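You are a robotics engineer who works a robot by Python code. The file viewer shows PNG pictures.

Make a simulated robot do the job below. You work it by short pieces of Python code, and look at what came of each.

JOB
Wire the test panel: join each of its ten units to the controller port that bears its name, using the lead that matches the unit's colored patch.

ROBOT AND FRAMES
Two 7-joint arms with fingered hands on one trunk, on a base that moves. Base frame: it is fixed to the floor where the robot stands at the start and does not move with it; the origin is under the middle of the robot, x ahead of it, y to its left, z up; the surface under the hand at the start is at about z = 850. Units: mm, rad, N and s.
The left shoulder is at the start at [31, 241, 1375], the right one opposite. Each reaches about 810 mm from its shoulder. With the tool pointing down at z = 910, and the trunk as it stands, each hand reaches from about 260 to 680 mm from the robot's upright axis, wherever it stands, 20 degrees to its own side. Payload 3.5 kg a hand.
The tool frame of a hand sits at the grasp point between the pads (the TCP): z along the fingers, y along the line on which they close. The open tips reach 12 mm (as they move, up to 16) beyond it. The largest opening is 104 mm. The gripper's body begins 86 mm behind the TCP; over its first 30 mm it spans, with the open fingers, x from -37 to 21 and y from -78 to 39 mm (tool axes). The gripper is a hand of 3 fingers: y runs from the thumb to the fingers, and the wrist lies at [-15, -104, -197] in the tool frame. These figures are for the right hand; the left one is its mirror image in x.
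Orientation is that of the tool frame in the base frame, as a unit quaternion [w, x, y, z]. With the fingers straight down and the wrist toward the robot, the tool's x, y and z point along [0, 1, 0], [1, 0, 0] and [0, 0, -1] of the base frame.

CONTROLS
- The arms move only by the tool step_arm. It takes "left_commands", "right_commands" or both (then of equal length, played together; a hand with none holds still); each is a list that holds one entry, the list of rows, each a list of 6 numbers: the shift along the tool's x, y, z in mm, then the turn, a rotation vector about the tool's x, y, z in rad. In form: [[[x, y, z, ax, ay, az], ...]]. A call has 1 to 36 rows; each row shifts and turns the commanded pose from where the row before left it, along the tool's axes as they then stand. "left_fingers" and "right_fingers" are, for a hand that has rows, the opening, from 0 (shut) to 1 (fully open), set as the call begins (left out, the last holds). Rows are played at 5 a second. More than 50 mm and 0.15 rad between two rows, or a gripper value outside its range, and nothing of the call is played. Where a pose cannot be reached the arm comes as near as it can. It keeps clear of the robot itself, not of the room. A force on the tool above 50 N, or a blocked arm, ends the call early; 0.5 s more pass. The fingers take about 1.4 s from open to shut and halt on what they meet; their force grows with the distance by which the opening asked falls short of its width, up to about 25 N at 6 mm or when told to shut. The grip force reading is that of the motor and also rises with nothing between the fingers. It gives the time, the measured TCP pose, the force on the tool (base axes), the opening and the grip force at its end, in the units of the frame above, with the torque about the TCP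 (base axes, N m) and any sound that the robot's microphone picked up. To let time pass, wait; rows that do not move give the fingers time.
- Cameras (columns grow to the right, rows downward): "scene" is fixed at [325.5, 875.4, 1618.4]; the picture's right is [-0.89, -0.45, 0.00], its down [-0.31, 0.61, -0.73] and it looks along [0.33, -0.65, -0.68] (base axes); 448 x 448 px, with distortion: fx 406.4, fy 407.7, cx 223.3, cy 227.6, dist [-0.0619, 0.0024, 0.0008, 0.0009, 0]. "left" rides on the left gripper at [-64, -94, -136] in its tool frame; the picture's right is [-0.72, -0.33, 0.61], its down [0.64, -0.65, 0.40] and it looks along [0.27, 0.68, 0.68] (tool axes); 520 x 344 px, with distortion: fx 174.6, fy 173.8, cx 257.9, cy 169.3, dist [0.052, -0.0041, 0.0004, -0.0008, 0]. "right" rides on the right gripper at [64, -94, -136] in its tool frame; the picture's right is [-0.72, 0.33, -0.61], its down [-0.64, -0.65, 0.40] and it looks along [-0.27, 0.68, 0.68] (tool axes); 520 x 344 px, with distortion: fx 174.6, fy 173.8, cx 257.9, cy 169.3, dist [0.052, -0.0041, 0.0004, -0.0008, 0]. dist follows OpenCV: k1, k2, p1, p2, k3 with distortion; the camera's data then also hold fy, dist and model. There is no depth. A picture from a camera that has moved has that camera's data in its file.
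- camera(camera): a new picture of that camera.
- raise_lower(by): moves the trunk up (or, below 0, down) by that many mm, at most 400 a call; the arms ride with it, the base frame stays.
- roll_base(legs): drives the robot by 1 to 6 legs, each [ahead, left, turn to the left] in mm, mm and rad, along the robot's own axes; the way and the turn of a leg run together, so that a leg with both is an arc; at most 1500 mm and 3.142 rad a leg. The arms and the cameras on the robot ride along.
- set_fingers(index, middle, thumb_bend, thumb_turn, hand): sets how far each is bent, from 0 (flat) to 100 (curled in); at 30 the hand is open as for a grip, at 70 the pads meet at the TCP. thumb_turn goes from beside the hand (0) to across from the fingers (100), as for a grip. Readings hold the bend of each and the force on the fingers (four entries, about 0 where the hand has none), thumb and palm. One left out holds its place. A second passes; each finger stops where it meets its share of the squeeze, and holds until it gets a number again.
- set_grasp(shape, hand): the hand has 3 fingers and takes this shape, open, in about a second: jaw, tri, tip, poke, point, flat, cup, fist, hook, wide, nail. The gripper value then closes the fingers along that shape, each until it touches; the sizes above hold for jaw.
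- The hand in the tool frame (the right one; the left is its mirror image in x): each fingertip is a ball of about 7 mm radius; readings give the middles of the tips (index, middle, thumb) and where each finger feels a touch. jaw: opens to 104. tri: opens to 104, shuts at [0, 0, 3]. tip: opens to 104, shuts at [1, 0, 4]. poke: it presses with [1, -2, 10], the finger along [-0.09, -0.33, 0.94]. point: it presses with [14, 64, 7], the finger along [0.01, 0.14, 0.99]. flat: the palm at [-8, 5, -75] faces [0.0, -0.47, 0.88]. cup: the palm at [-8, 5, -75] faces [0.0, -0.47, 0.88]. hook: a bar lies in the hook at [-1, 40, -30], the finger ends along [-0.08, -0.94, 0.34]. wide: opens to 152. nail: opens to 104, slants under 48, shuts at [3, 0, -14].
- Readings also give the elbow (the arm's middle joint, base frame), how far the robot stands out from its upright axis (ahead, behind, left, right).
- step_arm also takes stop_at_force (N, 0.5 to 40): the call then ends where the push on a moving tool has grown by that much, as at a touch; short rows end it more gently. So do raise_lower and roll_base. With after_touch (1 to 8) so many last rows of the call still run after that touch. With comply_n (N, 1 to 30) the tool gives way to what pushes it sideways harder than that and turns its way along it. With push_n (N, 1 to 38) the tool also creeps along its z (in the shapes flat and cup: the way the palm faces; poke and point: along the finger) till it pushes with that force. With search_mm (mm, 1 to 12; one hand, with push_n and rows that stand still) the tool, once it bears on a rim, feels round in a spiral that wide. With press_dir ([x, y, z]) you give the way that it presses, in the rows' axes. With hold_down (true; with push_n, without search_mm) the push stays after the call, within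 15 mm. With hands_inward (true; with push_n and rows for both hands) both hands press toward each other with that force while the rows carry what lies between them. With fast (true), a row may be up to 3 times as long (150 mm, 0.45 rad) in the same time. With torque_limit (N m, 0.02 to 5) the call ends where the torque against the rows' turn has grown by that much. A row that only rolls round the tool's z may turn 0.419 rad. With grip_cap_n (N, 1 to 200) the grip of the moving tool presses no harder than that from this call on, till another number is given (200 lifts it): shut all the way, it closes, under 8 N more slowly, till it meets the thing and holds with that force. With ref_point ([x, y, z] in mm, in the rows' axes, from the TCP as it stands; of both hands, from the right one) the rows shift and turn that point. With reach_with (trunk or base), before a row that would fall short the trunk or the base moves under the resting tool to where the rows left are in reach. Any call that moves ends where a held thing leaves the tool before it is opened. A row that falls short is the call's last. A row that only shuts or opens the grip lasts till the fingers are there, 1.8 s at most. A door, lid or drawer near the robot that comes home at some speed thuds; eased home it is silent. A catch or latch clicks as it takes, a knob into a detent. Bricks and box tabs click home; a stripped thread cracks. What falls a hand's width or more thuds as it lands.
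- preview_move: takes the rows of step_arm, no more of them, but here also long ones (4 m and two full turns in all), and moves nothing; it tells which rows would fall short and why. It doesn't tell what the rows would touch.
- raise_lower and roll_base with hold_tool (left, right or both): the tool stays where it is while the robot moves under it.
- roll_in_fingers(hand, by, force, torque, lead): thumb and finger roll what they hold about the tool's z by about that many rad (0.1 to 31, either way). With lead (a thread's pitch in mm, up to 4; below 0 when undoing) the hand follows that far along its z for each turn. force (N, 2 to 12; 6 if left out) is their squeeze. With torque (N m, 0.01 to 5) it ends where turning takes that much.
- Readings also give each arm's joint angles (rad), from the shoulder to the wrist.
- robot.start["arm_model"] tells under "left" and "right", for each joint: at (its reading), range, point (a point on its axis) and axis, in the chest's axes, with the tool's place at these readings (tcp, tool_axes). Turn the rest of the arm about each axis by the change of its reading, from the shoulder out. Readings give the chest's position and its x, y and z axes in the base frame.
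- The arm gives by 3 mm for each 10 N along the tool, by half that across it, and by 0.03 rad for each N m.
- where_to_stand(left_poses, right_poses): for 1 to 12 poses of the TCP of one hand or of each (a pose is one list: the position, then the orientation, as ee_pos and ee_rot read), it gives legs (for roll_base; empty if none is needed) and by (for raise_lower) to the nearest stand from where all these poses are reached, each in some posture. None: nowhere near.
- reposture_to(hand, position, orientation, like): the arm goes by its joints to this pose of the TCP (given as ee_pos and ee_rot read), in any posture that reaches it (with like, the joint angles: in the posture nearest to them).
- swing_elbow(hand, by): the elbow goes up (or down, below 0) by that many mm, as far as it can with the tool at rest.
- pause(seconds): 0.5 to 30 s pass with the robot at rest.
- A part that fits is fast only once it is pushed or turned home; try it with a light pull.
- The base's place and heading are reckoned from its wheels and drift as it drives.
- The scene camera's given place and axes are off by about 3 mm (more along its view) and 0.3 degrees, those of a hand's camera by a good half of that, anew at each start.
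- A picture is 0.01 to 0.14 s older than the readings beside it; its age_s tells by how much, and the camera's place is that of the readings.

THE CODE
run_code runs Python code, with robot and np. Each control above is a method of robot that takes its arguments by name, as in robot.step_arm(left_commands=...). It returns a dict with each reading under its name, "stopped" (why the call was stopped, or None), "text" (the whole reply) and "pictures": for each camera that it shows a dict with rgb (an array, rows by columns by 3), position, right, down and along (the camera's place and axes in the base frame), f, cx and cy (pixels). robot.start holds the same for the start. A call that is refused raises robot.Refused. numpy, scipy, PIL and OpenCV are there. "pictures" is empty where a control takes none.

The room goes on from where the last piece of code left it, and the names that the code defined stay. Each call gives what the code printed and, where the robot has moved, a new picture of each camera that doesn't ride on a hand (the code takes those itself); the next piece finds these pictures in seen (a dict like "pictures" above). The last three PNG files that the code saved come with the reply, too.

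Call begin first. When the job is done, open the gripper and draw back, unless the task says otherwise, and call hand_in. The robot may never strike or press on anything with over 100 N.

Request:
begin()

```text
The code runs in /workdir/runs/start0.
time_s: 0.0
left_ee_pos: [369.0, 237.7, 1207.8]
left_ee_rot: [-0.001, 0.707, 0.708, -0.001]
left_wrist_force: [-0.1, -0.3, 1.0]
left_torque: [0.01, 0.01, -0.01]
left_opening: 103.5
left_grip_force: 0.0
left_shape: jaw
left_bend: [30.0, 30.0, 30.0, 97.0]
left_finger forces: [0.0, 0.0, 0.1, 0.1, 0.0, 0.0]
left_fingertips: [[-6.1, 58.3, 3.6], [10.8, 58.9, 3.7], [-0.4, -58.8, 1.9]]
left_joint angles: [0.714, 0.81, -0.384, 2.51, 0.853, -2.0, 0.946]
left_elbow: [188.8, 451.4, 1222.5]
right_ee_pos: [443.9, -114.0, 1137.9]
right_ee_rot: [0.0, 0.707, 0.707, 0.001]
right_wrist_force: [0.6, 0.0, -0.2]
right_torque: [-0.02, -0.02, 0.02]
right_opening: 103.5
right_grip_force: 0.1
right_shape: jaw
right_bend: [30.0, 30.0, 30.0, 97.0]
right_finger forces: [0.0, 0.0, 0.1, 0.0, 0.0, 0.0]
right_fingertips: [[6.5, 58.0, 3.2], [-11.1, 59.2, 4.0], [1.0, -58.6, 2.0]]
right_joint angles: [0.532, 0.052, -0.445, 2.138, -0.017, -1.984, 0.442]
right_elbow: [199.9, -245.5, 1122.5]
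trunk travel left (down, up): [-469.0, 285.0]
robot x, y, heading: [0.2, -0.7, -0.003]
stands out: [520.0, 240.0, 524.0, 309.0]
chest position: [11.0, -0.6, 1375.6]
chest axes: [[0.9995, 0.0, -0.0319], [0.0, 1.0, 0.0], [0.0319, 0.0, 0.9995]]
at 0 s; pictures: scene
```

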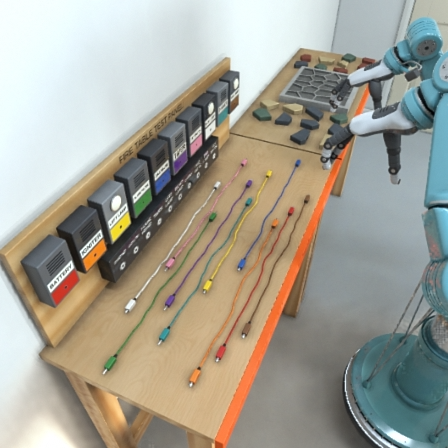

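```python
from PIL import Image
import cv2, json
print(robot.start.keys())
print({k:v for k,v in robot.start.items() if k not in ('pictures','text')})
def save(pic,name,scale=2):
    im=Image.fromarray(pic['rgb']); im=im.resize((int(im.width*scale),int(im.height*scale)),Image.LANCZOS); im.save(name)
for c in ['scene','left','right']:
    r=robot.camera(camera=c)
    p=r['pictures'][c]
    print(c,{k:v for k,v in p.items() if k!='rgb'})
    save(p,c+'.png',3 if c=='scene' else 2)
```

```text
dict_keys(['stopped', 'text', 'time_s', 'left_ee_pos', 'left_ee_rot', 'left_wrist_force', 'left_torque', 'left_opening', 'left_grip_force', 'left_shape', 'left_bend', 'left_finger forces', 'left_fingertips', 'left_joint angles', 'left_elbow', 'right_ee_pos', 'right_ee_rot', 'right_wrist_force', 'right_torque', 'right_opening', 'right_grip_force', 'right_shape', 'right_bend', 'right_finger forces', 'right_fingertips', 'right_joint angles', 'right_elbow', 'trunk travel left (down, up)', 'robot x, y, heading', 'stands out', 'chest position', 'chest axes', 'pictures', 'arm_model'])
{'stopped': None, 'time_s': 0.0, 'left_ee_pos': [369.0, 237.7, 1207.8], 'left_ee_rot': [-0.001, 0.707, 0.708, -0.001], 'left_wrist_force': [-0.1, -0.3, 1.0], 'left_torque': [0.01, 0.01, -0.01], 'left_opening': 103.5, 'left_grip_force': 0.0, 'left_shape': 'jaw', 'left_bend': [30.0, 30.0, 30.0, 97.0], 'left_finger forces': [0.0, 0.0, 0.1, 0.1, 0.0, 0.0], 'left_fingertips': [[-6.1, 58.3, 3.6], [10.8, 58.9, 3.7], [-0.4, -58.8, 1.9]], 'left_joint angles': [0.714, 0.81, -0.384, 2.51, 0.853, -2.0, 0.946], 'left_elbow': [188.8, 451.4, 1222.5], 'right_ee_pos': [443.9, -114.0, 1137.9], 'right_ee_rot': [0.0, 0.707, 0.707, 0.001], 'right_wrist_force': [0.6, 0.0, -0.2], 'right_torque': [-0.02, -0.02, 0.02], 'right_opening':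 103.5, 'right_grip_force': 0.1, 'right_shape': 'jaw', 'right_bend': [30.0, 30.0, 30.0, 97.0], 'right_finger forces': [0.0, 0.0, 0.1, 0.0, 0.0, 0.0], 'right_fingertips': [[6.5, 58.0, 3.2], [-11.1, 59.2, 4.0], [1.0, -58.6, 2.0]], 'right_joint angles': [0.532, 0.052, -0.445, 2.138, -0.017, -1.984, 0.442], 'right_elbow': [199.9, -245.5, 1122.5], 'trunk travel left (down, up)': [-469.0, 285.0], 'robot x, y, heading': [0.2, -0.7, -0.003], 'stands out': [520.0, 240.0, 524.0, 309.0], 'chest position': [11.0, -0.6, 1375.6], 'chest axes': [[0.9995, 0.0, -0.0319], [0.0, 1.0, 0.0], [0.0319, 0.0, 0.9995]], 'arm_model': {'left': {'at': [0.71349, 0.80983, -0.38362, 2.50996, 0.85416, -2.00085, 0.94527], 'range': [[-1.15192, 2.96706], [-0.40143, 2.56563], [-2.56563, 2.56563], [0.03491, 2.51327], [-2.86234, 2.86234], [-2.00713, 2.00713], [-3.00197, 3.00197]], 'point': [[20.0, 173.5, 0.0], [20.0, 240.5, 0.0], [60.8, 306.0, -47.2], [181.4, 451.5, -145.7], [223.2, 392.2, -86.6], [252.4, 252.7, 38.0], [286.8, 252.7, -4.9]], 'axis': [[0.0, -1.0, 0.0], [0.7561, 0.0, 0.6545], [-0.4514, -0.7241, 0.5214], [0.1566, -0.6396, -0.7526], [-0.1543, 0.7368, -0.6582], [-0.6327, -0.5854, -0.507], [-0.6254, 0.0002, 0.7803]], 'slides': [False, False, False, False, False, False, False], 'tcp': [362.7, 237.5, -156.0], 'tool_axes': [[0.0002, 1.0, -0.0001], [0.9996, -0.0002, 0.0299], [0.0299, -0.0001, -0.9996]]}, 'right': {'at': [0.53215, 0.05288, -0.44576, 2.13768, -0.01676, -1.98357, 0.44174], 'range': [[-1.15192, 2.96706], [-0.40143, 2.56563], [-2.56563, 2.56563], [0.03491, 2.51327], [-2.86234, 2.86234], [-2.00713, 2.00713], [-3.00197, 3.00197]], 'point': [[20.0, -173.5, 0.0], [20.0, -240.5, 0.0], [65.8, -245.3, -77.9], [195.5, -244.1, -246.9], [255.0, -203.8, -186.9], [329.5, -129.7, -29.5], [364.0, -129.7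, -72.3]], 'axis': [[0.0, -1.0, 0.0], [-0.8617, 0.0, -0.5074], [0.5067, -0.0528, -0.8605], [0.3474, -0.901, 0.2598], [0.3936, 0.3915, 0.8317], [0.3331, -0.904, 0.268], [0.6269, 0.0001, -0.7791]], 'slides': [False, False, False, False, False, False, False], 'tcp': [440.2, -114.6, -223.3], 'tool_axes': [[0.0, 1.0, 0.0001], [0.9995, 0.0, 0.0318], [0.0318, 0.0001, -0.9995]]}}}
scene {'position': array([ 325.5,  875.4, 1618.4]), 'right': array([-0.8946, -0.4468,  0.    ]), 'down': array([-0.3056,  0.6119, -0.7295]), 'along': array([ 0.326 , -0.6526, -0.684 ]), 'f': 406.4, 'cx': 223.3, 'cy': 227.6, 'fy': 407.7, 'dist': array([-0.0619,  0.0024,  0.0008,  0.0009,  0.    ]), 'model': 'radial', 'age_s': 0.023}
left {'position': array([ 274. ,  174.3, 1342.8]), 'right': array([-0.3262, -0.7204, -0.612 ]), 'down': array([-0.6543,  0.6394, -0.4038]), 'along': array([ 0.6823,  0.2688, -0.68  ]), 'f': 174.6, 'cx': 257.9, 'cy': 169.3, 'fy': 173.8, 'dist': array([ 0.052 , -0.0041,  0.0004, -0.0008,  0.    ]), 'model': 'radial', 'age_s': 0.034}
right {'position': array([ 350.6,  -50.1, 1274.3]), 'right': array([ 0.3262, -0.7194,  0.6133]), 'down': array([-0.6527, -0.6406, -0.4044]), 'along': array([ 0.6838, -0.2683, -0.6785]), 'f': 174.6, 'cx': 257.9, 'cy': 169.3, 'fy': 173.8, 'dist': array([ 0.052 , -0.0041,  0.0004, -0.0008,  0.    ]), 'model': 'radial', 'age_s': 0.043}
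at 0 s; pictures: scene.png, left.png, right.png
```

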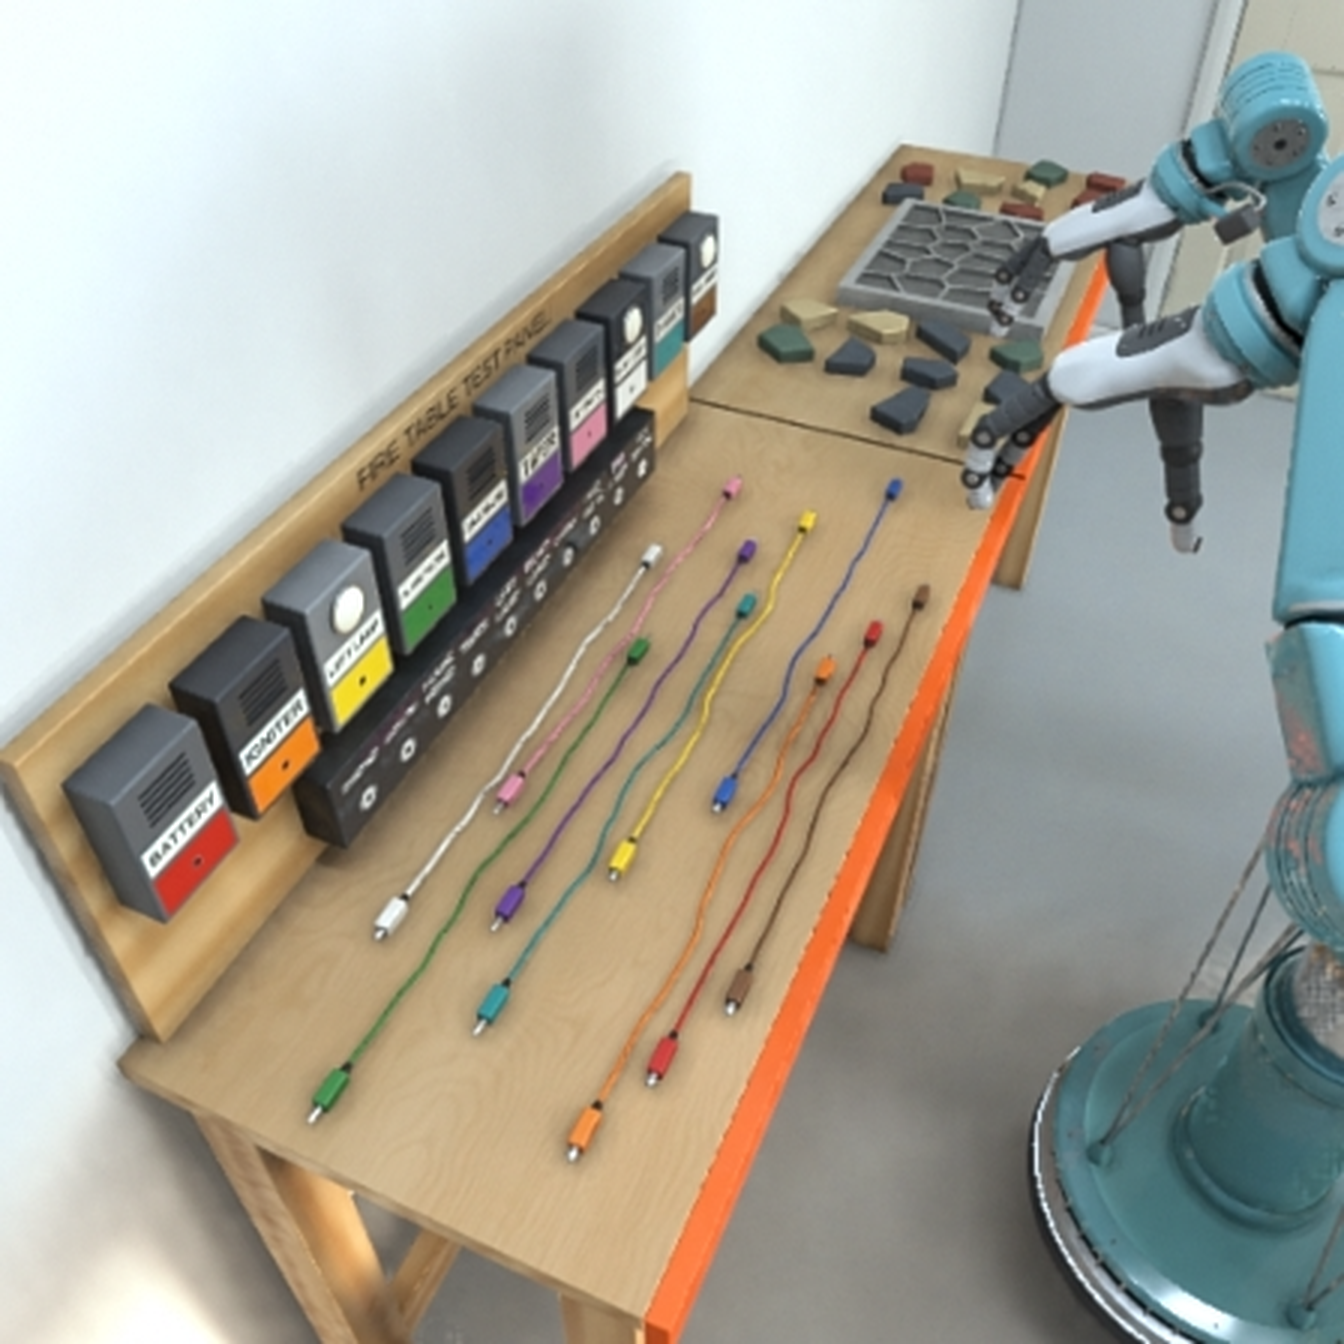

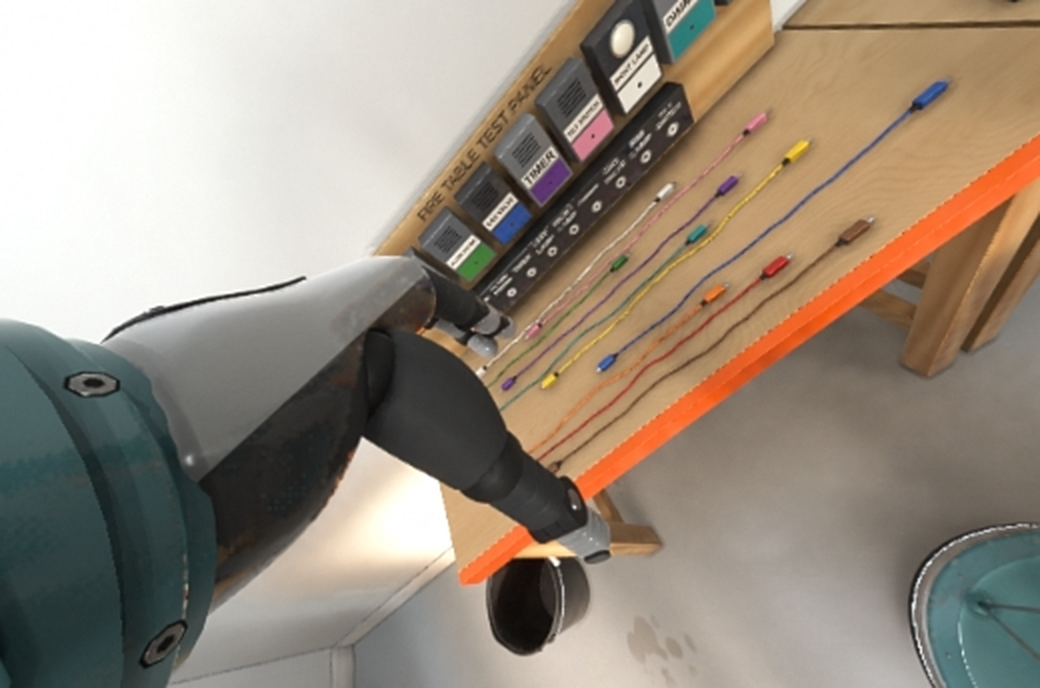

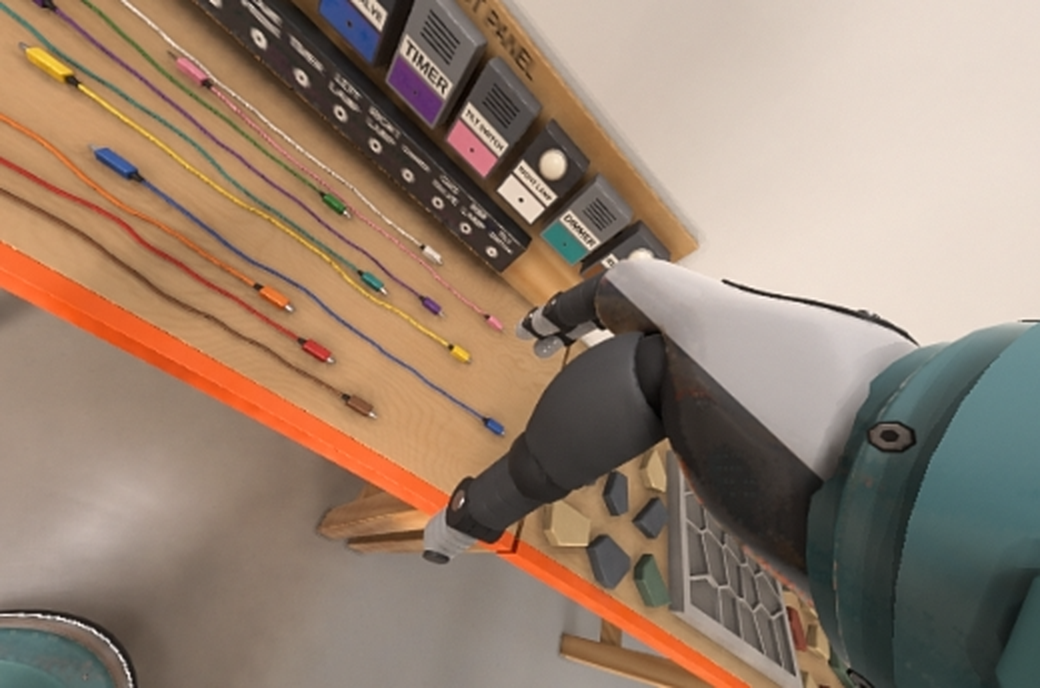

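```python
import time
from scipy.spatial.transform import Rotation as Rot
def Kd(p):
    return np.array([[p['f'],0,p['cx']],[0,p.get('fy',p['f']),p['cy']],[0,0,1.]]), np.array(p['dist'],float)
def Rc(p):
    M=np.array([p['right'],p['down'],p['along']],float)
    u,s,vt=np.linalg.svd(M); return u@vt
def ray(p,uv):
    K,d=Kd(p)
    xy=cv2.undistortPointsIter(np.array(uv,float).reshape(-1,1,2),K,d,None,None,(cv2.TERM_CRITERIA_COUNT|cv2.TERM_CRITERIA_EPS,50,1e-9)).reshape(-1,2)
    v=np.c_[xy,np.ones(len(xy))]@Rc(p)
    v/=np.linalg.norm(v,axis=1)[:,None]
    return v[0] if np.ndim(uv)==1 else v
def proj(p,P):
    P=np.asarray(P,float); sh=P.shape
    Q=(P.reshape(-1,3)-p['position'])@Rc(p).T
    K,d=Kd(p)
    z=np.where(Q[:,2]>1e-3,Q[:,2],np.nan)
    x=Q[:,0]/z;y=Q[:,1]/z;r2=x*x+y*y
    rad=1+d[0]*r2+d[1]*r2**2+d[4]*r2**3
    xd=x*rad+2*d[2]*x*y+d[3]*(r2+2*x*x); yd=y*rad+d[2]*(r2+2*y*y)+2*d[3]*x*y
    uv=np.c_[K[0,0]*xd+K[0,2],K[1,1]*yd+K[1,2]]
    uv[r2>(6 if d[0]>0 else 2)]=np.nan
    return uv.reshape(sh[:-1]+(2,))
def onplane(p,uv,n,c):
    v=ray(p,uv); n=np.array(n,float)
    t=(c-p['position']@n)/(v@n)
    return p['position']+(v*t if v.ndim==1 else v*t[:,None])
def tri(obs):
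    A=np.zeros((3,3));b=np.zeros(3)
    for p,uv in obs:
        v=ray(p,uv);M=np.eye(3)-np.outer(v,v);A+=M;b+=M@p['position']
    X=np.linalg.solve(A,b)
    return X,[float(np.linalg.norm(np.cross(ray(p,uv),X-p['position']))) for p,uv in obs]
def rect(p,O,U,V,w,h,s):
    # picture of plane: O top-left, U right, V down, size mm, s px/mm
    a=np.arange(int(w*s))/s;b=np.arange(int(h*s))/s
    A,B=np.meshgrid(a,b)
    P=np.array(O,float)+A[...,None]*np.array(U,float)+B[...,None]*np.array(V,float)
    uv=np.nan_to_num(proj(p,P),nan=-100).astype(np.float32)
    return cv2.remap(p['rgb'],uv[...,0],uv[...,1],cv2.INTER_CUBIC)
def cam(c): return robot.camera(camera=c)['pictures'][c]
S0=cam('scene');L0=cam('left');R0=cam('right')
def topview(p,x0,x1,y0,y1,z=850,s=1.0,grid=50):
    im=rect(p,[x1,y1,z],[0,-1,0],[-1,0,0],y1-y0,x1-x0,s).copy()
    if grid:
        for x in np.arange(np.ceil(x0/grid)*grid,x1,grid):
            r=int((x1-x)*s); cv2.line(im,(0,r),(8,r),(255,0,0),1); cv2.putText(im,str(int(x)),(10,r+4),0,0.4,(0,0,255),1)
        for y in np.arange(np.ceil(y0/grid)*grid,y1,grid):
            c=int((y1-y)*s); cv2.line(im,(c,0),(c,8),(255,0,0),1); cv2.putText(im,str(int(y)),(c-12,20),0,0.4,(0,0,255),1)
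    return im
ims=[topview(p,300,900,-450,750) for p in (S0,L0,R0)]
for i,im in enumerate(ims): Image.fromarray(im).save(f't{i}.png')
# triangulate some
print(tri([(S0,np.array([895,488])/3-1/3),(L0,np.array([931,95])/2-.25),(R0,np.array([494,427])/2-.25)]))
print(tri([(S0,np.array([920,597])/3-1/3),(L0,np.array([855,231])/2-.25),(R0,np.array([359,404])/2-.25)]))
print('pink socket',tri([(S0,np.array([590,434])/3-1/3),(L0,np.array([593,135])/2-.25),(R0,np.array([473,149])/2-.25)]))
print('last port',tri([(S0,np.array([643,467])/3-1/3),(L0,np.array([673,129])/2-.25),(R0,np.array([491,252])/2-.25)]))
```

```text
(array([ 607.85851109, -247.95762596,  854.36586088]), [0.8480279102817168, 1.1167315649194105, 1.580943554022682])
(array([523.20170517, -79.21787387, 853.50289929]), [1.7499731177651499, 2.7941246494007195, 1.9848554751859804])
pink socket (array([ 832.33198744,   29.81279861, 1015.13923036]), [0.7613566436093707, 0.621027500088208, 0.3256015479160022])
last port (array([836.87932126, -83.6798989 , 909.5541083 ]), [1.0069982824201396, 1.0258437594265746, 2.022748117357328])
at 0 s; pictures: t0.png, t1.png, t2.png
```

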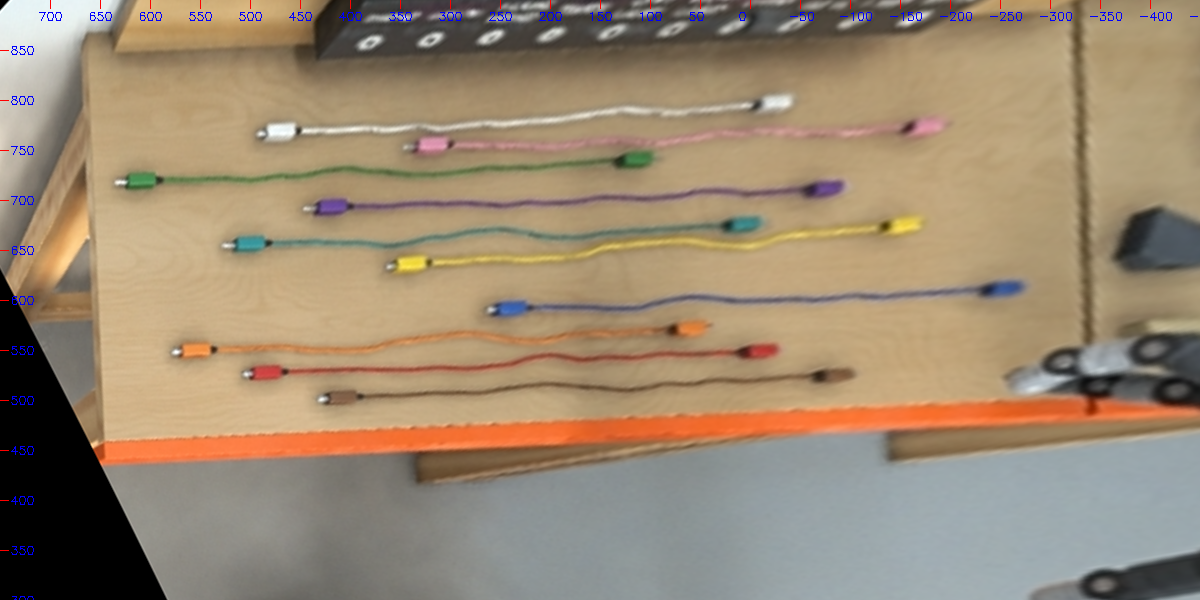

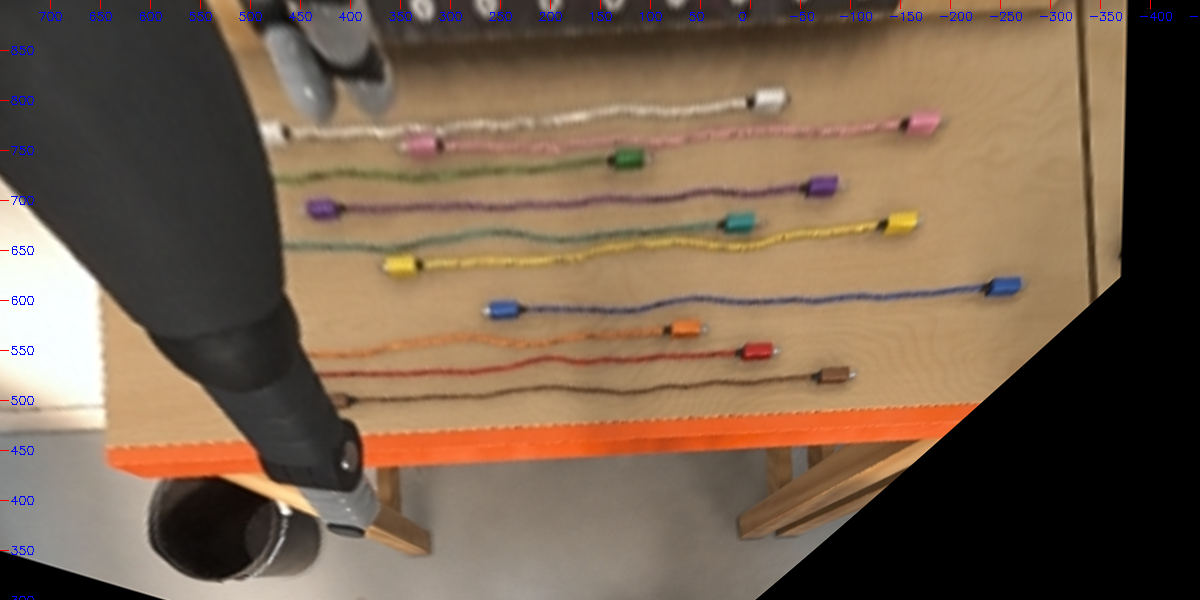

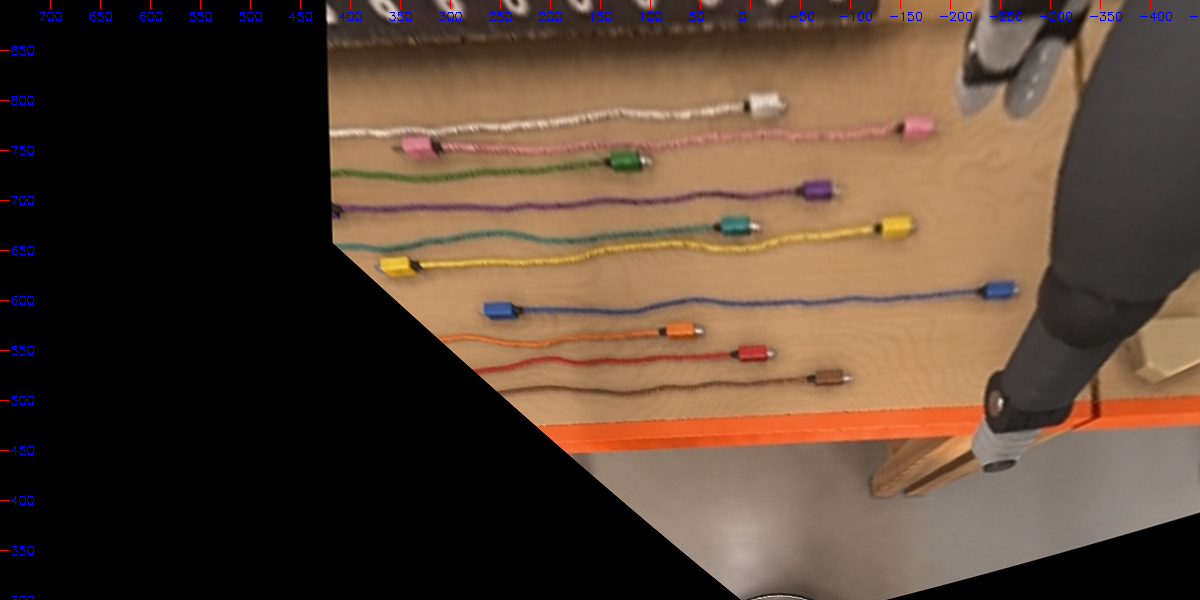

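```python
a=0.042
N=np.array([np.cos(a),np.sin(a),0]); T=np.array([-np.sin(a),np.cos(a),0]); Z=np.array([0,0,1.])
def frontview(p,n0,t0,t1,z0,z1,s=1.0,grid=50):
    im=rect(p,N*n0+T*t1+Z*z1,-T,-Z,t1-t0,z1-z0,s).copy()
    if grid:
        for x in np.arange(np.ceil(z0/grid)*grid,z1,grid):
            r=int((z1-x)*s); cv2.line(im,(0,r),(8,r),(255,0,0),1); cv2.putText(im,str(int(x)),(10,r+4),0,0.4,(0,0,255),1)
        for y in np.arange(np.ceil(t0/grid)*grid,t1,grid):
            c=int((t1-y)*s); cv2.line(im,(c,0),(c,8),(255,0,0),1); cv2.putText(im,str(int(y)),(c-12,20),0,0.4,(0,0,255),1)
    return im
for i,p in enumerate((S0,L0,R0)):
    Image.fromarray(frontview(p,833,-400,650,850,1180,1.5)).save(f't{i}.png')
```

```text
at 0 s; pictures: t0.png, t1.png, t2.png
```

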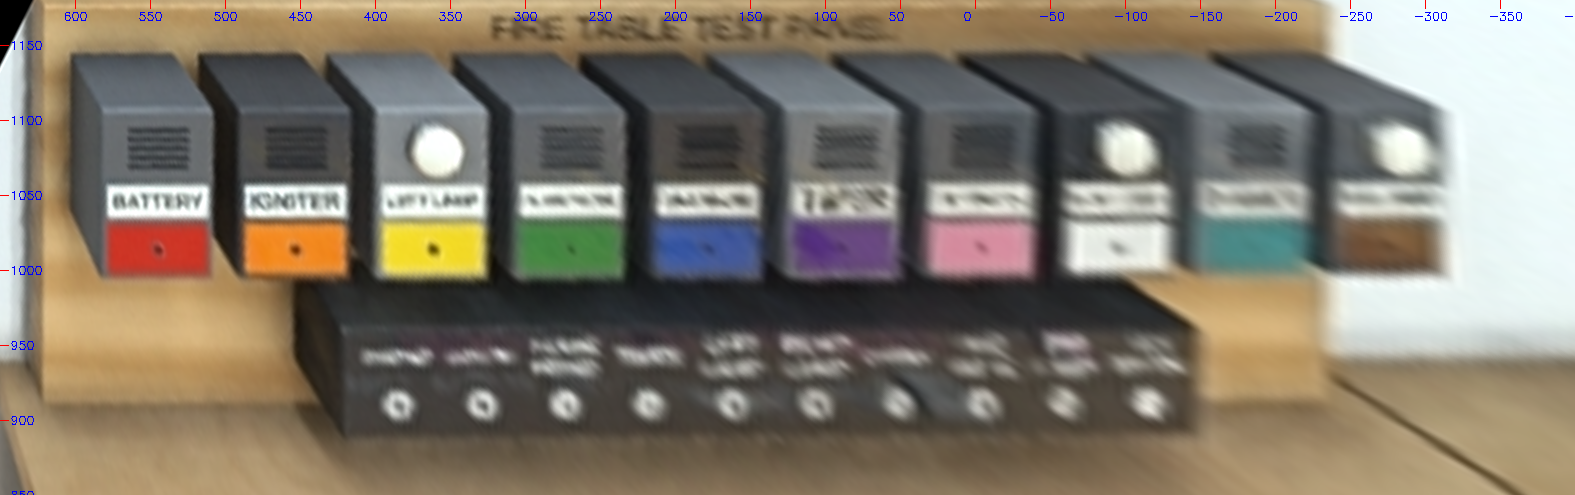

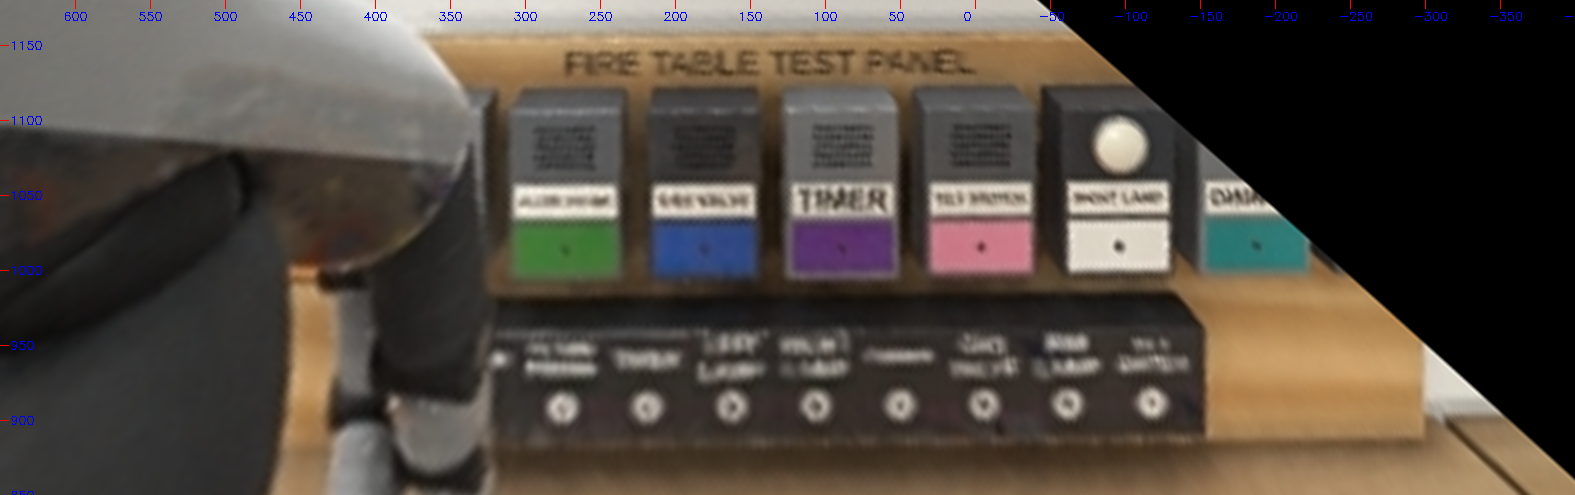

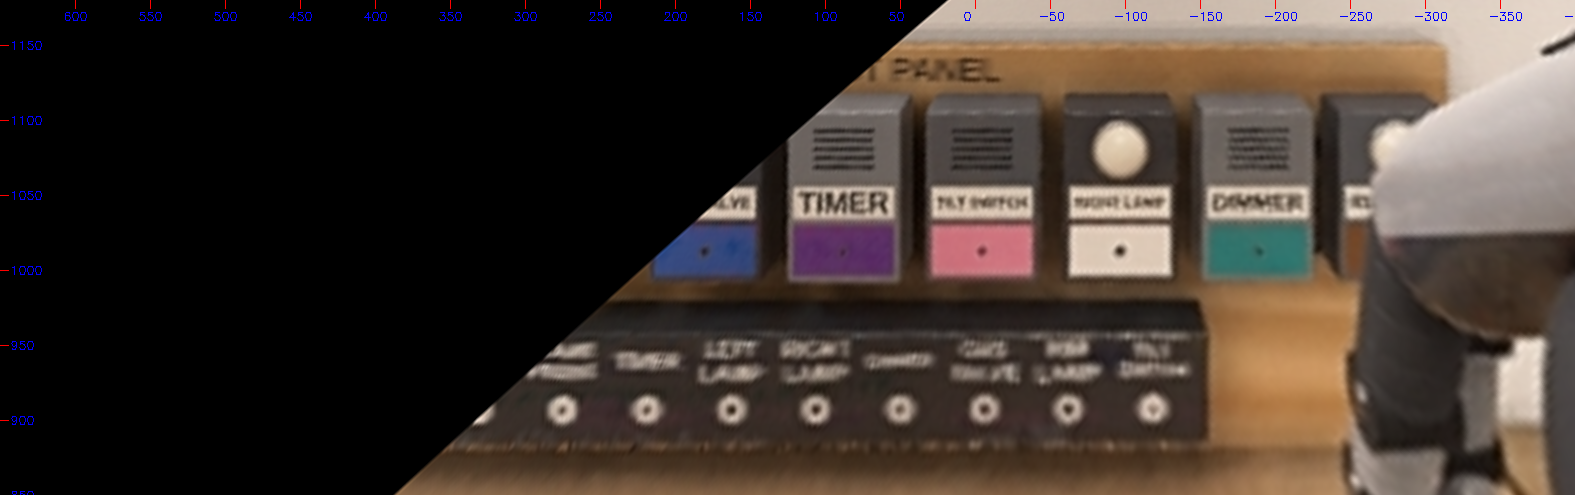

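```python
ST=dict(robot.start)
def upd(r):
    for k,v in r.items():
        if k not in('pictures',): ST[k]=v
    return r
def q2R(q): q=np.array(q,float); return Rot.from_quat([q[1],q[2],q[3],q[0]]).as_matrix()
def R2q(R): q=Rot.from_matrix(R).as_quat(); return [float(q[3]),float(q[0]),float(q[1]),float(q[2])]
def pose(h): return np.array(ST[h+'_ee_pos'],float), q2R(ST[h+'_ee_rot'])
def rows_to(p0,R0,p1,R1,v=30,w=0.12,n=None):
    rv=Rot.from_matrix(R0.T@R1).as_rotvec()
    if n is None: n=int(max(1,np.ceil(np.linalg.norm(p1-p0)/v),np.ceil(np.linalg.norm(rv)/w)))
    rows=[];R=R0.copy();dR=Rot.from_rotvec(rv/n).as_matrix()
    for i in range(n):
        rows.append([float(x) for x in np.r_[R.T@((p1-p0)/n),rv/n]]);R=R@dR
    return rows
def step(h,rows,f=None,**kw):
    k={h+'_commands':[rows]}
    if f is not None: k[h+'_fingers']=float(f)
    k.update(kw)
    return upd(robot.step_arm(**k))
def brief(h):
    print(h,'pos',ST[h+'_ee_pos'],'F',ST[h+'_wrist_force'],'tq',ST[h+'_torque'],'open',ST[h+'_opening'],'grip',ST[h+'_grip_force'],'stopped',ST['stopped'])
Z6=[0.]*6
r=upd(robot.set_grasp(shape='tip',hand='right')); print(r['text'])
r=step('right',[Z6]*6,f=0.25); print(r['text'])
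r=step('left',[Z6]*8,f=0.25); print(r['left_fingertips'],r['left_bend'],r['left_opening'])
S=cam('scene');L=cam('left');R_=cam('right')
Image.fromarray(S['rgb'][0:220,280:448]).resize((168*5,220*5),Image.LANCZOS).save('a.png');save(L,'b.png');save(R_,'c.png')
```

```text
time_s: 0.9
left_ee_pos: [369.0, 237.7, 1207.8]
left_ee_rot: [-0.001, 0.707, 0.708, -0.001]
left_wrist_force: [-0.3, 0.4, -0.4]
left_torque: [-0.03, 0.01, 0.01]
left_opening: 103.5
left_grip_force: 0.0
left_shape: jaw
left_bend: [30.0, 30.0, 30.0, 97.0]
left_finger forces: [0.0, 0.0, 0.0, 0.0, 0.0, 0.0]
left_fingertips: [[-6.1, 58.3, 3.6], [10.8, 58.9, 3.7], [-0.4, -58.8, 1.9]]
left_joint angles: [0.714, 0.81, -0.384, 2.51, 0.853, -2.0, 0.946]
left_elbow: [188.8, 451.4, 1222.5]
right_ee_pos: [443.9, -114.0, 1137.9]
right_ee_rot: [0.0, 0.707, 0.707, 0.001]
right_wrist_force: [-0.4, -0.1, 0.4]
right_torque: [-0.01, -0.01, 0.01]
right_opening: 98.7
right_grip_force: 0.1
right_shape: tip
right_bend: [31.0, 90.0, 30.0, 97.0]
right_finger forces: [0.1, 0.0, 0.2, 0.1, 0.0, 0.0]
right_fingertips: [[1.2, 58.0, 1.8], [-9.1, -2.6, -41.6], [1.0, -58.6, 2.0]]
right_joint angles: [0.532, 0.052, -0.445, 2.138, -0.017, -1.984, 0.442]
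right_elbow: [199.9, -245.5, 1122.5]
trunk travel left (down, up): [-469.0, 285.0]
robot x, y, heading: [0.2, -0.7, -0.003]
stands out: [511.0, 240.0, 524.0, 309.0]
chest position: [11.0, -0.6, 1375.6]
chest axes: [[0.9995, 0.0, -0.0319], [0.0, 1.0, 0.0], [0.0319, 0.0, 0.9995]]
time_s: 3.9
left_ee_pos: [369.0, 237.7, 1207.8]
left_ee_rot: [-0.001, 0.707, 0.708, -0.001]
left_wrist_force: [0.0, -0.7, 0.4]
left_mean force: [-0.02, 0.2, -0.14]
left_torque: [0.02, -0.02, -0.04]
left_opening: 103.5
left_grip_force: 0.1
left_shape: jaw
left_bend: [30.0, 30.0, 30.0, 97.0]
left_finger forces: [0.0, 0.1, 0.0, 0.1, 0.0, 0.1]
left_fingertips: [[-6.1, 58.3, 3.6], [10.8, 58.9, 3.7], [-0.4, -58.8, 1.9]]
left_joint angles: [0.714, 0.81, -0.384, 2.51, 0.853, -2.0, 0.946]
left_elbow: [188.8, 451.4, 1222.5]
right_ee_pos: [443.9, -114.0, 1137.9]
right_ee_rot: [0.0, 0.707, 0.707, 0.001]
right_wrist_force: [0.4, -1.0, 0.6]
right_mean force: [0.05, -0.04, 0.02]
right_torque: [-0.01, 0.01, 0.02]
right_opening: 23.6
right_grip_force: 0.2
right_shape: tip
right_bend: [60.0, 93.0, 61.0, 100.0]
right_finger forces: [0.0, 0.0, 0.1, 0.0, 0.0, 0.0]
right_fingertips: [[-0.2, 20.5, 3.8], [-9.1, -4.6, -47.0], [0.1, -21.3, 3.1]]
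right_joint angles: [0.532, 0.052, -0.445, 2.138, -0.017, -1.984, 0.442]
right_elbow: [199.9, -245.5, 1122.5]
right joints allow a turn about the tool's z of: [0.175, -4.014]
trunk travel left (down, up): [-469.0, 285.0]
robot x, y, heading: [0.2, -0.7, -0.003]
stands out: [489.0, 240.0, 524.0, 309.0]
chest position: [11.0, -0.6, 1375.6]
chest axes: [[0.9995, 0.0, -0.0319], [0.0, 1.0, 0.0], [0.0319, 0.0, 0.9995]]
[[-6.0, 20.0, 4.4], [10.8, 19.5, 4.4], [-0.2, -20.8, 3.5]] [60.0, 60.0, 61.0, 100.0] 24.1
at 7 s; pictures: scene, a.png, b.png, c.png
```

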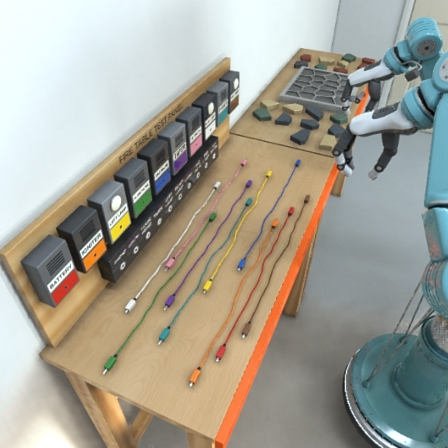

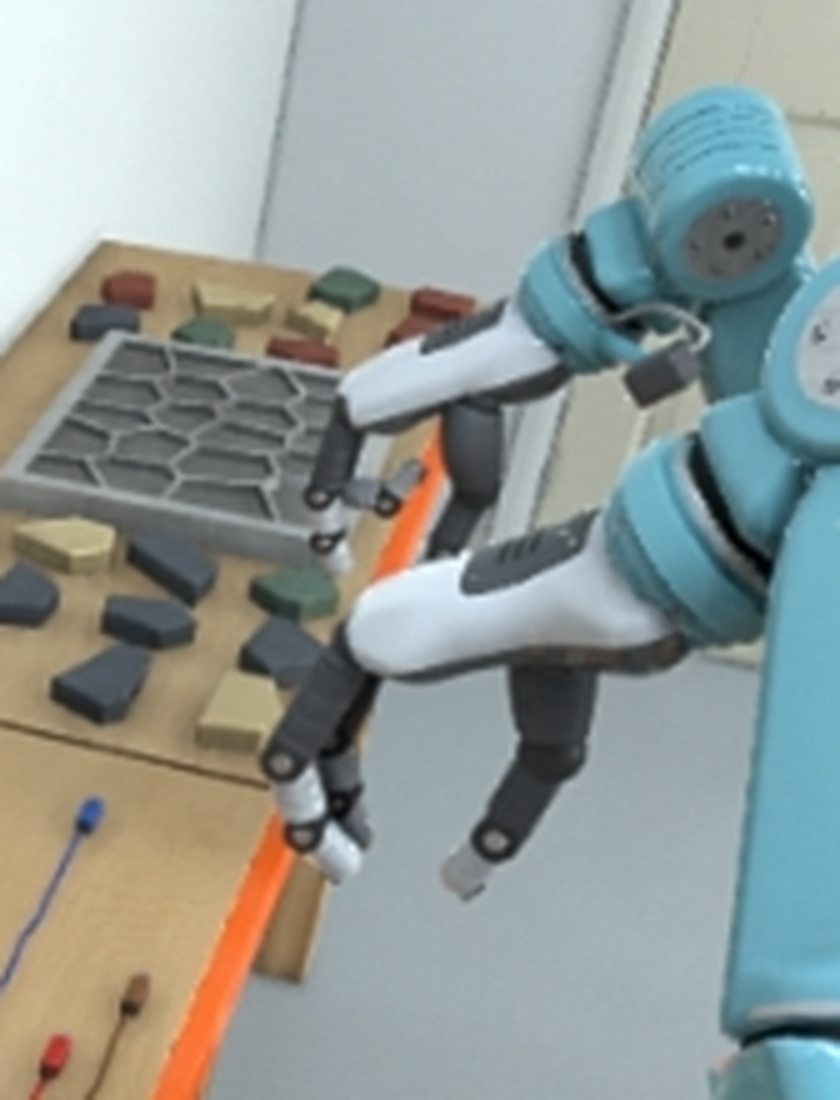

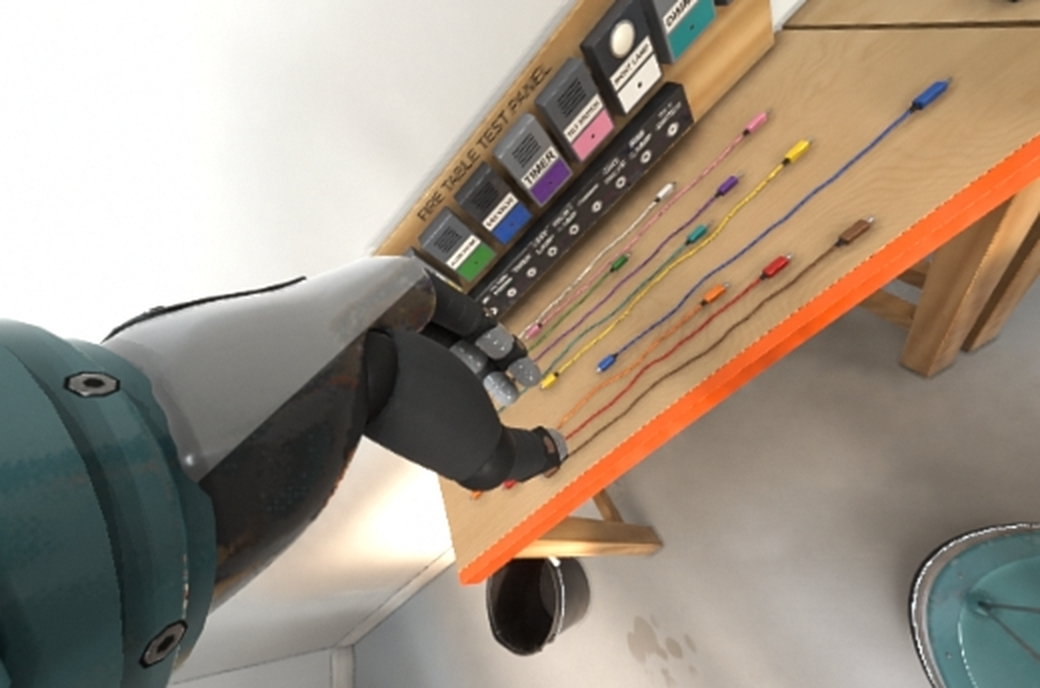

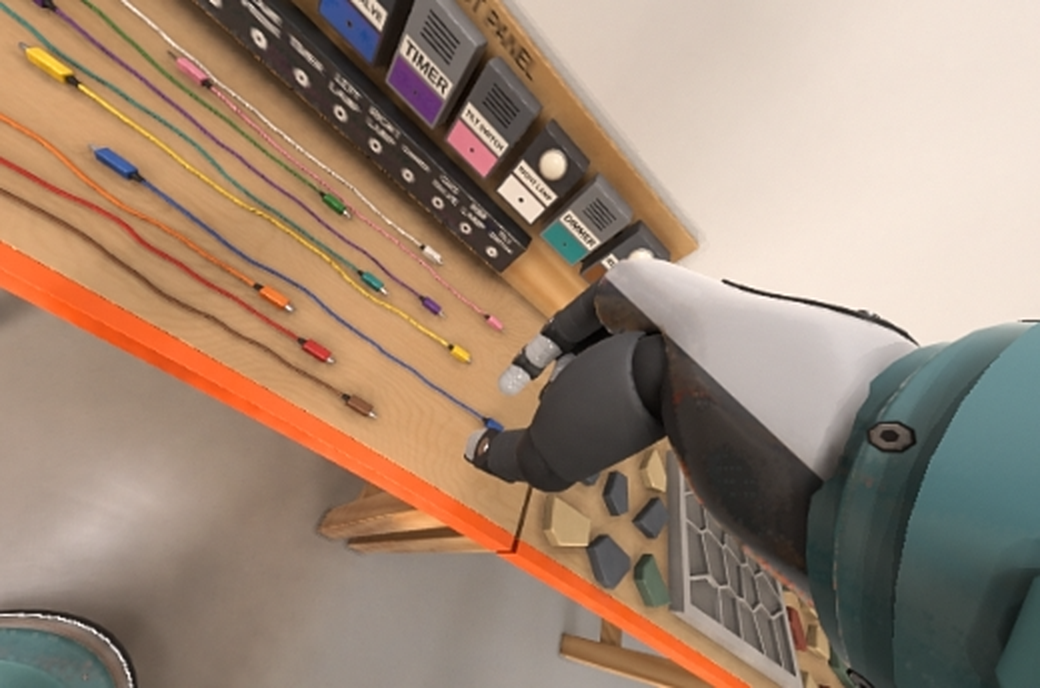

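```python
AM=robot.start['arm_model']
def rodr(ax,th):
    K=np.array([[0,-ax[2],ax[1]],[ax[2],0,-ax[0]],[-ax[1],ax[0],0]])
    return np.eye(3)+np.sin(th)*K+(1-np.cos(th))*K@K
MD={}
for h in('left','right'):
    m=AM[h]; ax=np.array(m['axis']); ax/=np.linalg.norm(ax,axis=1)[:,None]
    Rt=np.array(m['tool_axes']).T; u,s,vt=np.linalg.svd(Rt)
    MD[h]=dict(at=np.array(m['at']),rng=np.array(m['range']),pt=np.array(m['point']),ax=ax,tcp=np.array(m['tcp']),Rt=u@vt)
def chest():
    C=np.array(ST['chest axes']).T;u,s,vt=np.linalg.svd(C)
    return np.array(ST['chest position'],float),u@vt
def fk(h,q,ch=None,full=False):
    m=MD[h]; p,R=ch if ch is not None else chest()
    pts=[];axs=[]
    for i in range(7):
        pts.append(R@m['pt'][i]+p);axs.append(R@m['ax'][i])
        Ri=rodr(m['ax'][i],q[i]-m['at'][i])
        p=p+R@(m['pt'][i]-Ri@m['pt'][i]);R=R@Ri
    P=R@m['tcp']+p;RR=R@m['Rt']
    if full: return P,RR,np.array(pts),np.array(axs)
    return P,RR
def ik(h,P,R,q0,ch=None,it=80,center=0.0):
    m=MD[h];q=np.array(q0,float);lo=m['rng'][:,0];hi=m['rng'][:,1]
    for k in range(it):
        p,r,pts,axs=fk(h,q,ch,True)
        e=np.r_[(P-p)/300,Rot.from_matrix(R@r.T).as_rotvec()]
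        J=np.vstack([np.cross(axs,p-pts).T/300,axs.T])
        if np.linalg.norm(e)<1e-4 and (center==0 or k>30): break
        free=np.ones(7)
        for _ in range(3):
            Jf=J*free; Jp=Jf.T@np.linalg.inv(Jf@Jf.T+1e-3*np.eye(6)); dq=Jp@e
            if center and k<it-15:
                u=(q-(lo+hi)/2)/((hi-lo)/2); g=-center*u**5
                dq=dq+(np.eye(7)-Jp@Jf)@(g*free)
            bad=((q<=lo+1e-6)&(dq<0))|((q>=hi-1e-6)&(dq>0))
            if not bad.any(): break
            free[bad]=0
        n=np.abs(dq).max()
        if n>0.3: dq*=0.3/n
        q=np.clip(q+dq,lo,hi)
    p,r,pts,axs=fk(h,q,ch,True)
    return q,np.linalg.norm(P-p),np.linalg.norm(Rot.from_matrix(R@r.T).as_rotvec()),pts
for h in MD: print(fk(h,ST[h+'_joint angles'])[0],ST[h+'_ee_pos'])
r=upd(robot.set_grasp(shape='tip',hand='left'))
r=upd(robot.roll_base(legs=[[170,0,0.0],[0,0,0.045]])); print(r['text'])
L=cam('left');R_=cam('right');save(L,'b.png');save(R_,'c.png')
print({k:v for k,v in cam('scene').items() if k!='rgb'})
```

```text
[ 368.85283878  236.85301972 1208.34414709] [369.0, 237.7, 1207.8]
[ 443.79220529 -115.08607151 1138.52227382] [443.9, -114.0, 1137.9]
time_s: 10.2
left_ee_pos: [529.1, 254.5, 1207.4]
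left_ee_rot: [0.0, 0.691, 0.723, 0.0]
left_wrist_force: [-1.1, 0.8, -0.1]
left_torque: [0.01, 0.01, 0.01]
left_opening: 95.0
left_grip_force: 0.2
left_shape: tip
left_bend: [31.0, 93.0, 35.0, 98.0]
left_finger forces: [0.0, 0.0, 0.0, 0.0, 0.0, 0.1]
left_fingertips: [[-0.3, 56.2, 2.2], [8.6, -3.8, -47.4], [0.3, -58.9, 0.6]]
left_joint angles: [0.714, 0.81, -0.384, 2.51, 0.853, -2.0, 0.946]
left_elbow: [338.2, 459.8, 1225.2]
right_ee_pos: [619.2, -95.1, 1139.4]
right_ee_rot: [0.0, 0.69, 0.724, 0.001]
right_wrist_force: [-0.2, -0.7, 0.3]
right_torque: [0.01, 0.01, 0.02]
right_opening: 23.6
right_grip_force: 0.0
right_shape: tip
right_bend: [60.0, 93.0, 61.0, 100.0]
right_finger forces: [0.0, 0.0, 0.0, 0.0, 0.0, 0.0]
right_fingertips: [[-0.2, 20.5, 3.8], [-9.1, -4.6, -47.0], [0.1, -21.3, 3.1]]
right_joint angles: [0.532, 0.052, -0.445, 2.138, -0.017, -1.984, 0.442]
right_elbow: [380.3, -237.3, 1119.9]
trunk travel left (down, up): [-469.0, 285.0]
robot x, y, heading: [173.9, -2.9, 0.047]
stands out: [490.0, 240.0, 524.0, 309.0]
chest position: [182.5, -0.0, 1375.2]
chest axes: [[0.9984, 0.0459, -0.0322], [-0.046, 0.9989, -0.0002], [0.0321, 0.0017, 0.9995]]
{'position': array([ 325.5,  875.4, 1618.4]), 'right': array([-0.8946, -0.4468,  0.    ]), 'down': array([-0.3056,  0.6119, -0.7295]), 'along': array([ 0.326 , -0.6526, -0.684 ]), 'f': 406.4, 'cx': 223.3, 'cy': 227.6, 'fy': 407.7, 'dist': array([-0.0619,  0.0024,  0.0008,  0.0009,  0.    ]), 'model': 'radial', 'age_s': 0.038}
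at 11 s; pictures: scene, b.png, c.png
```

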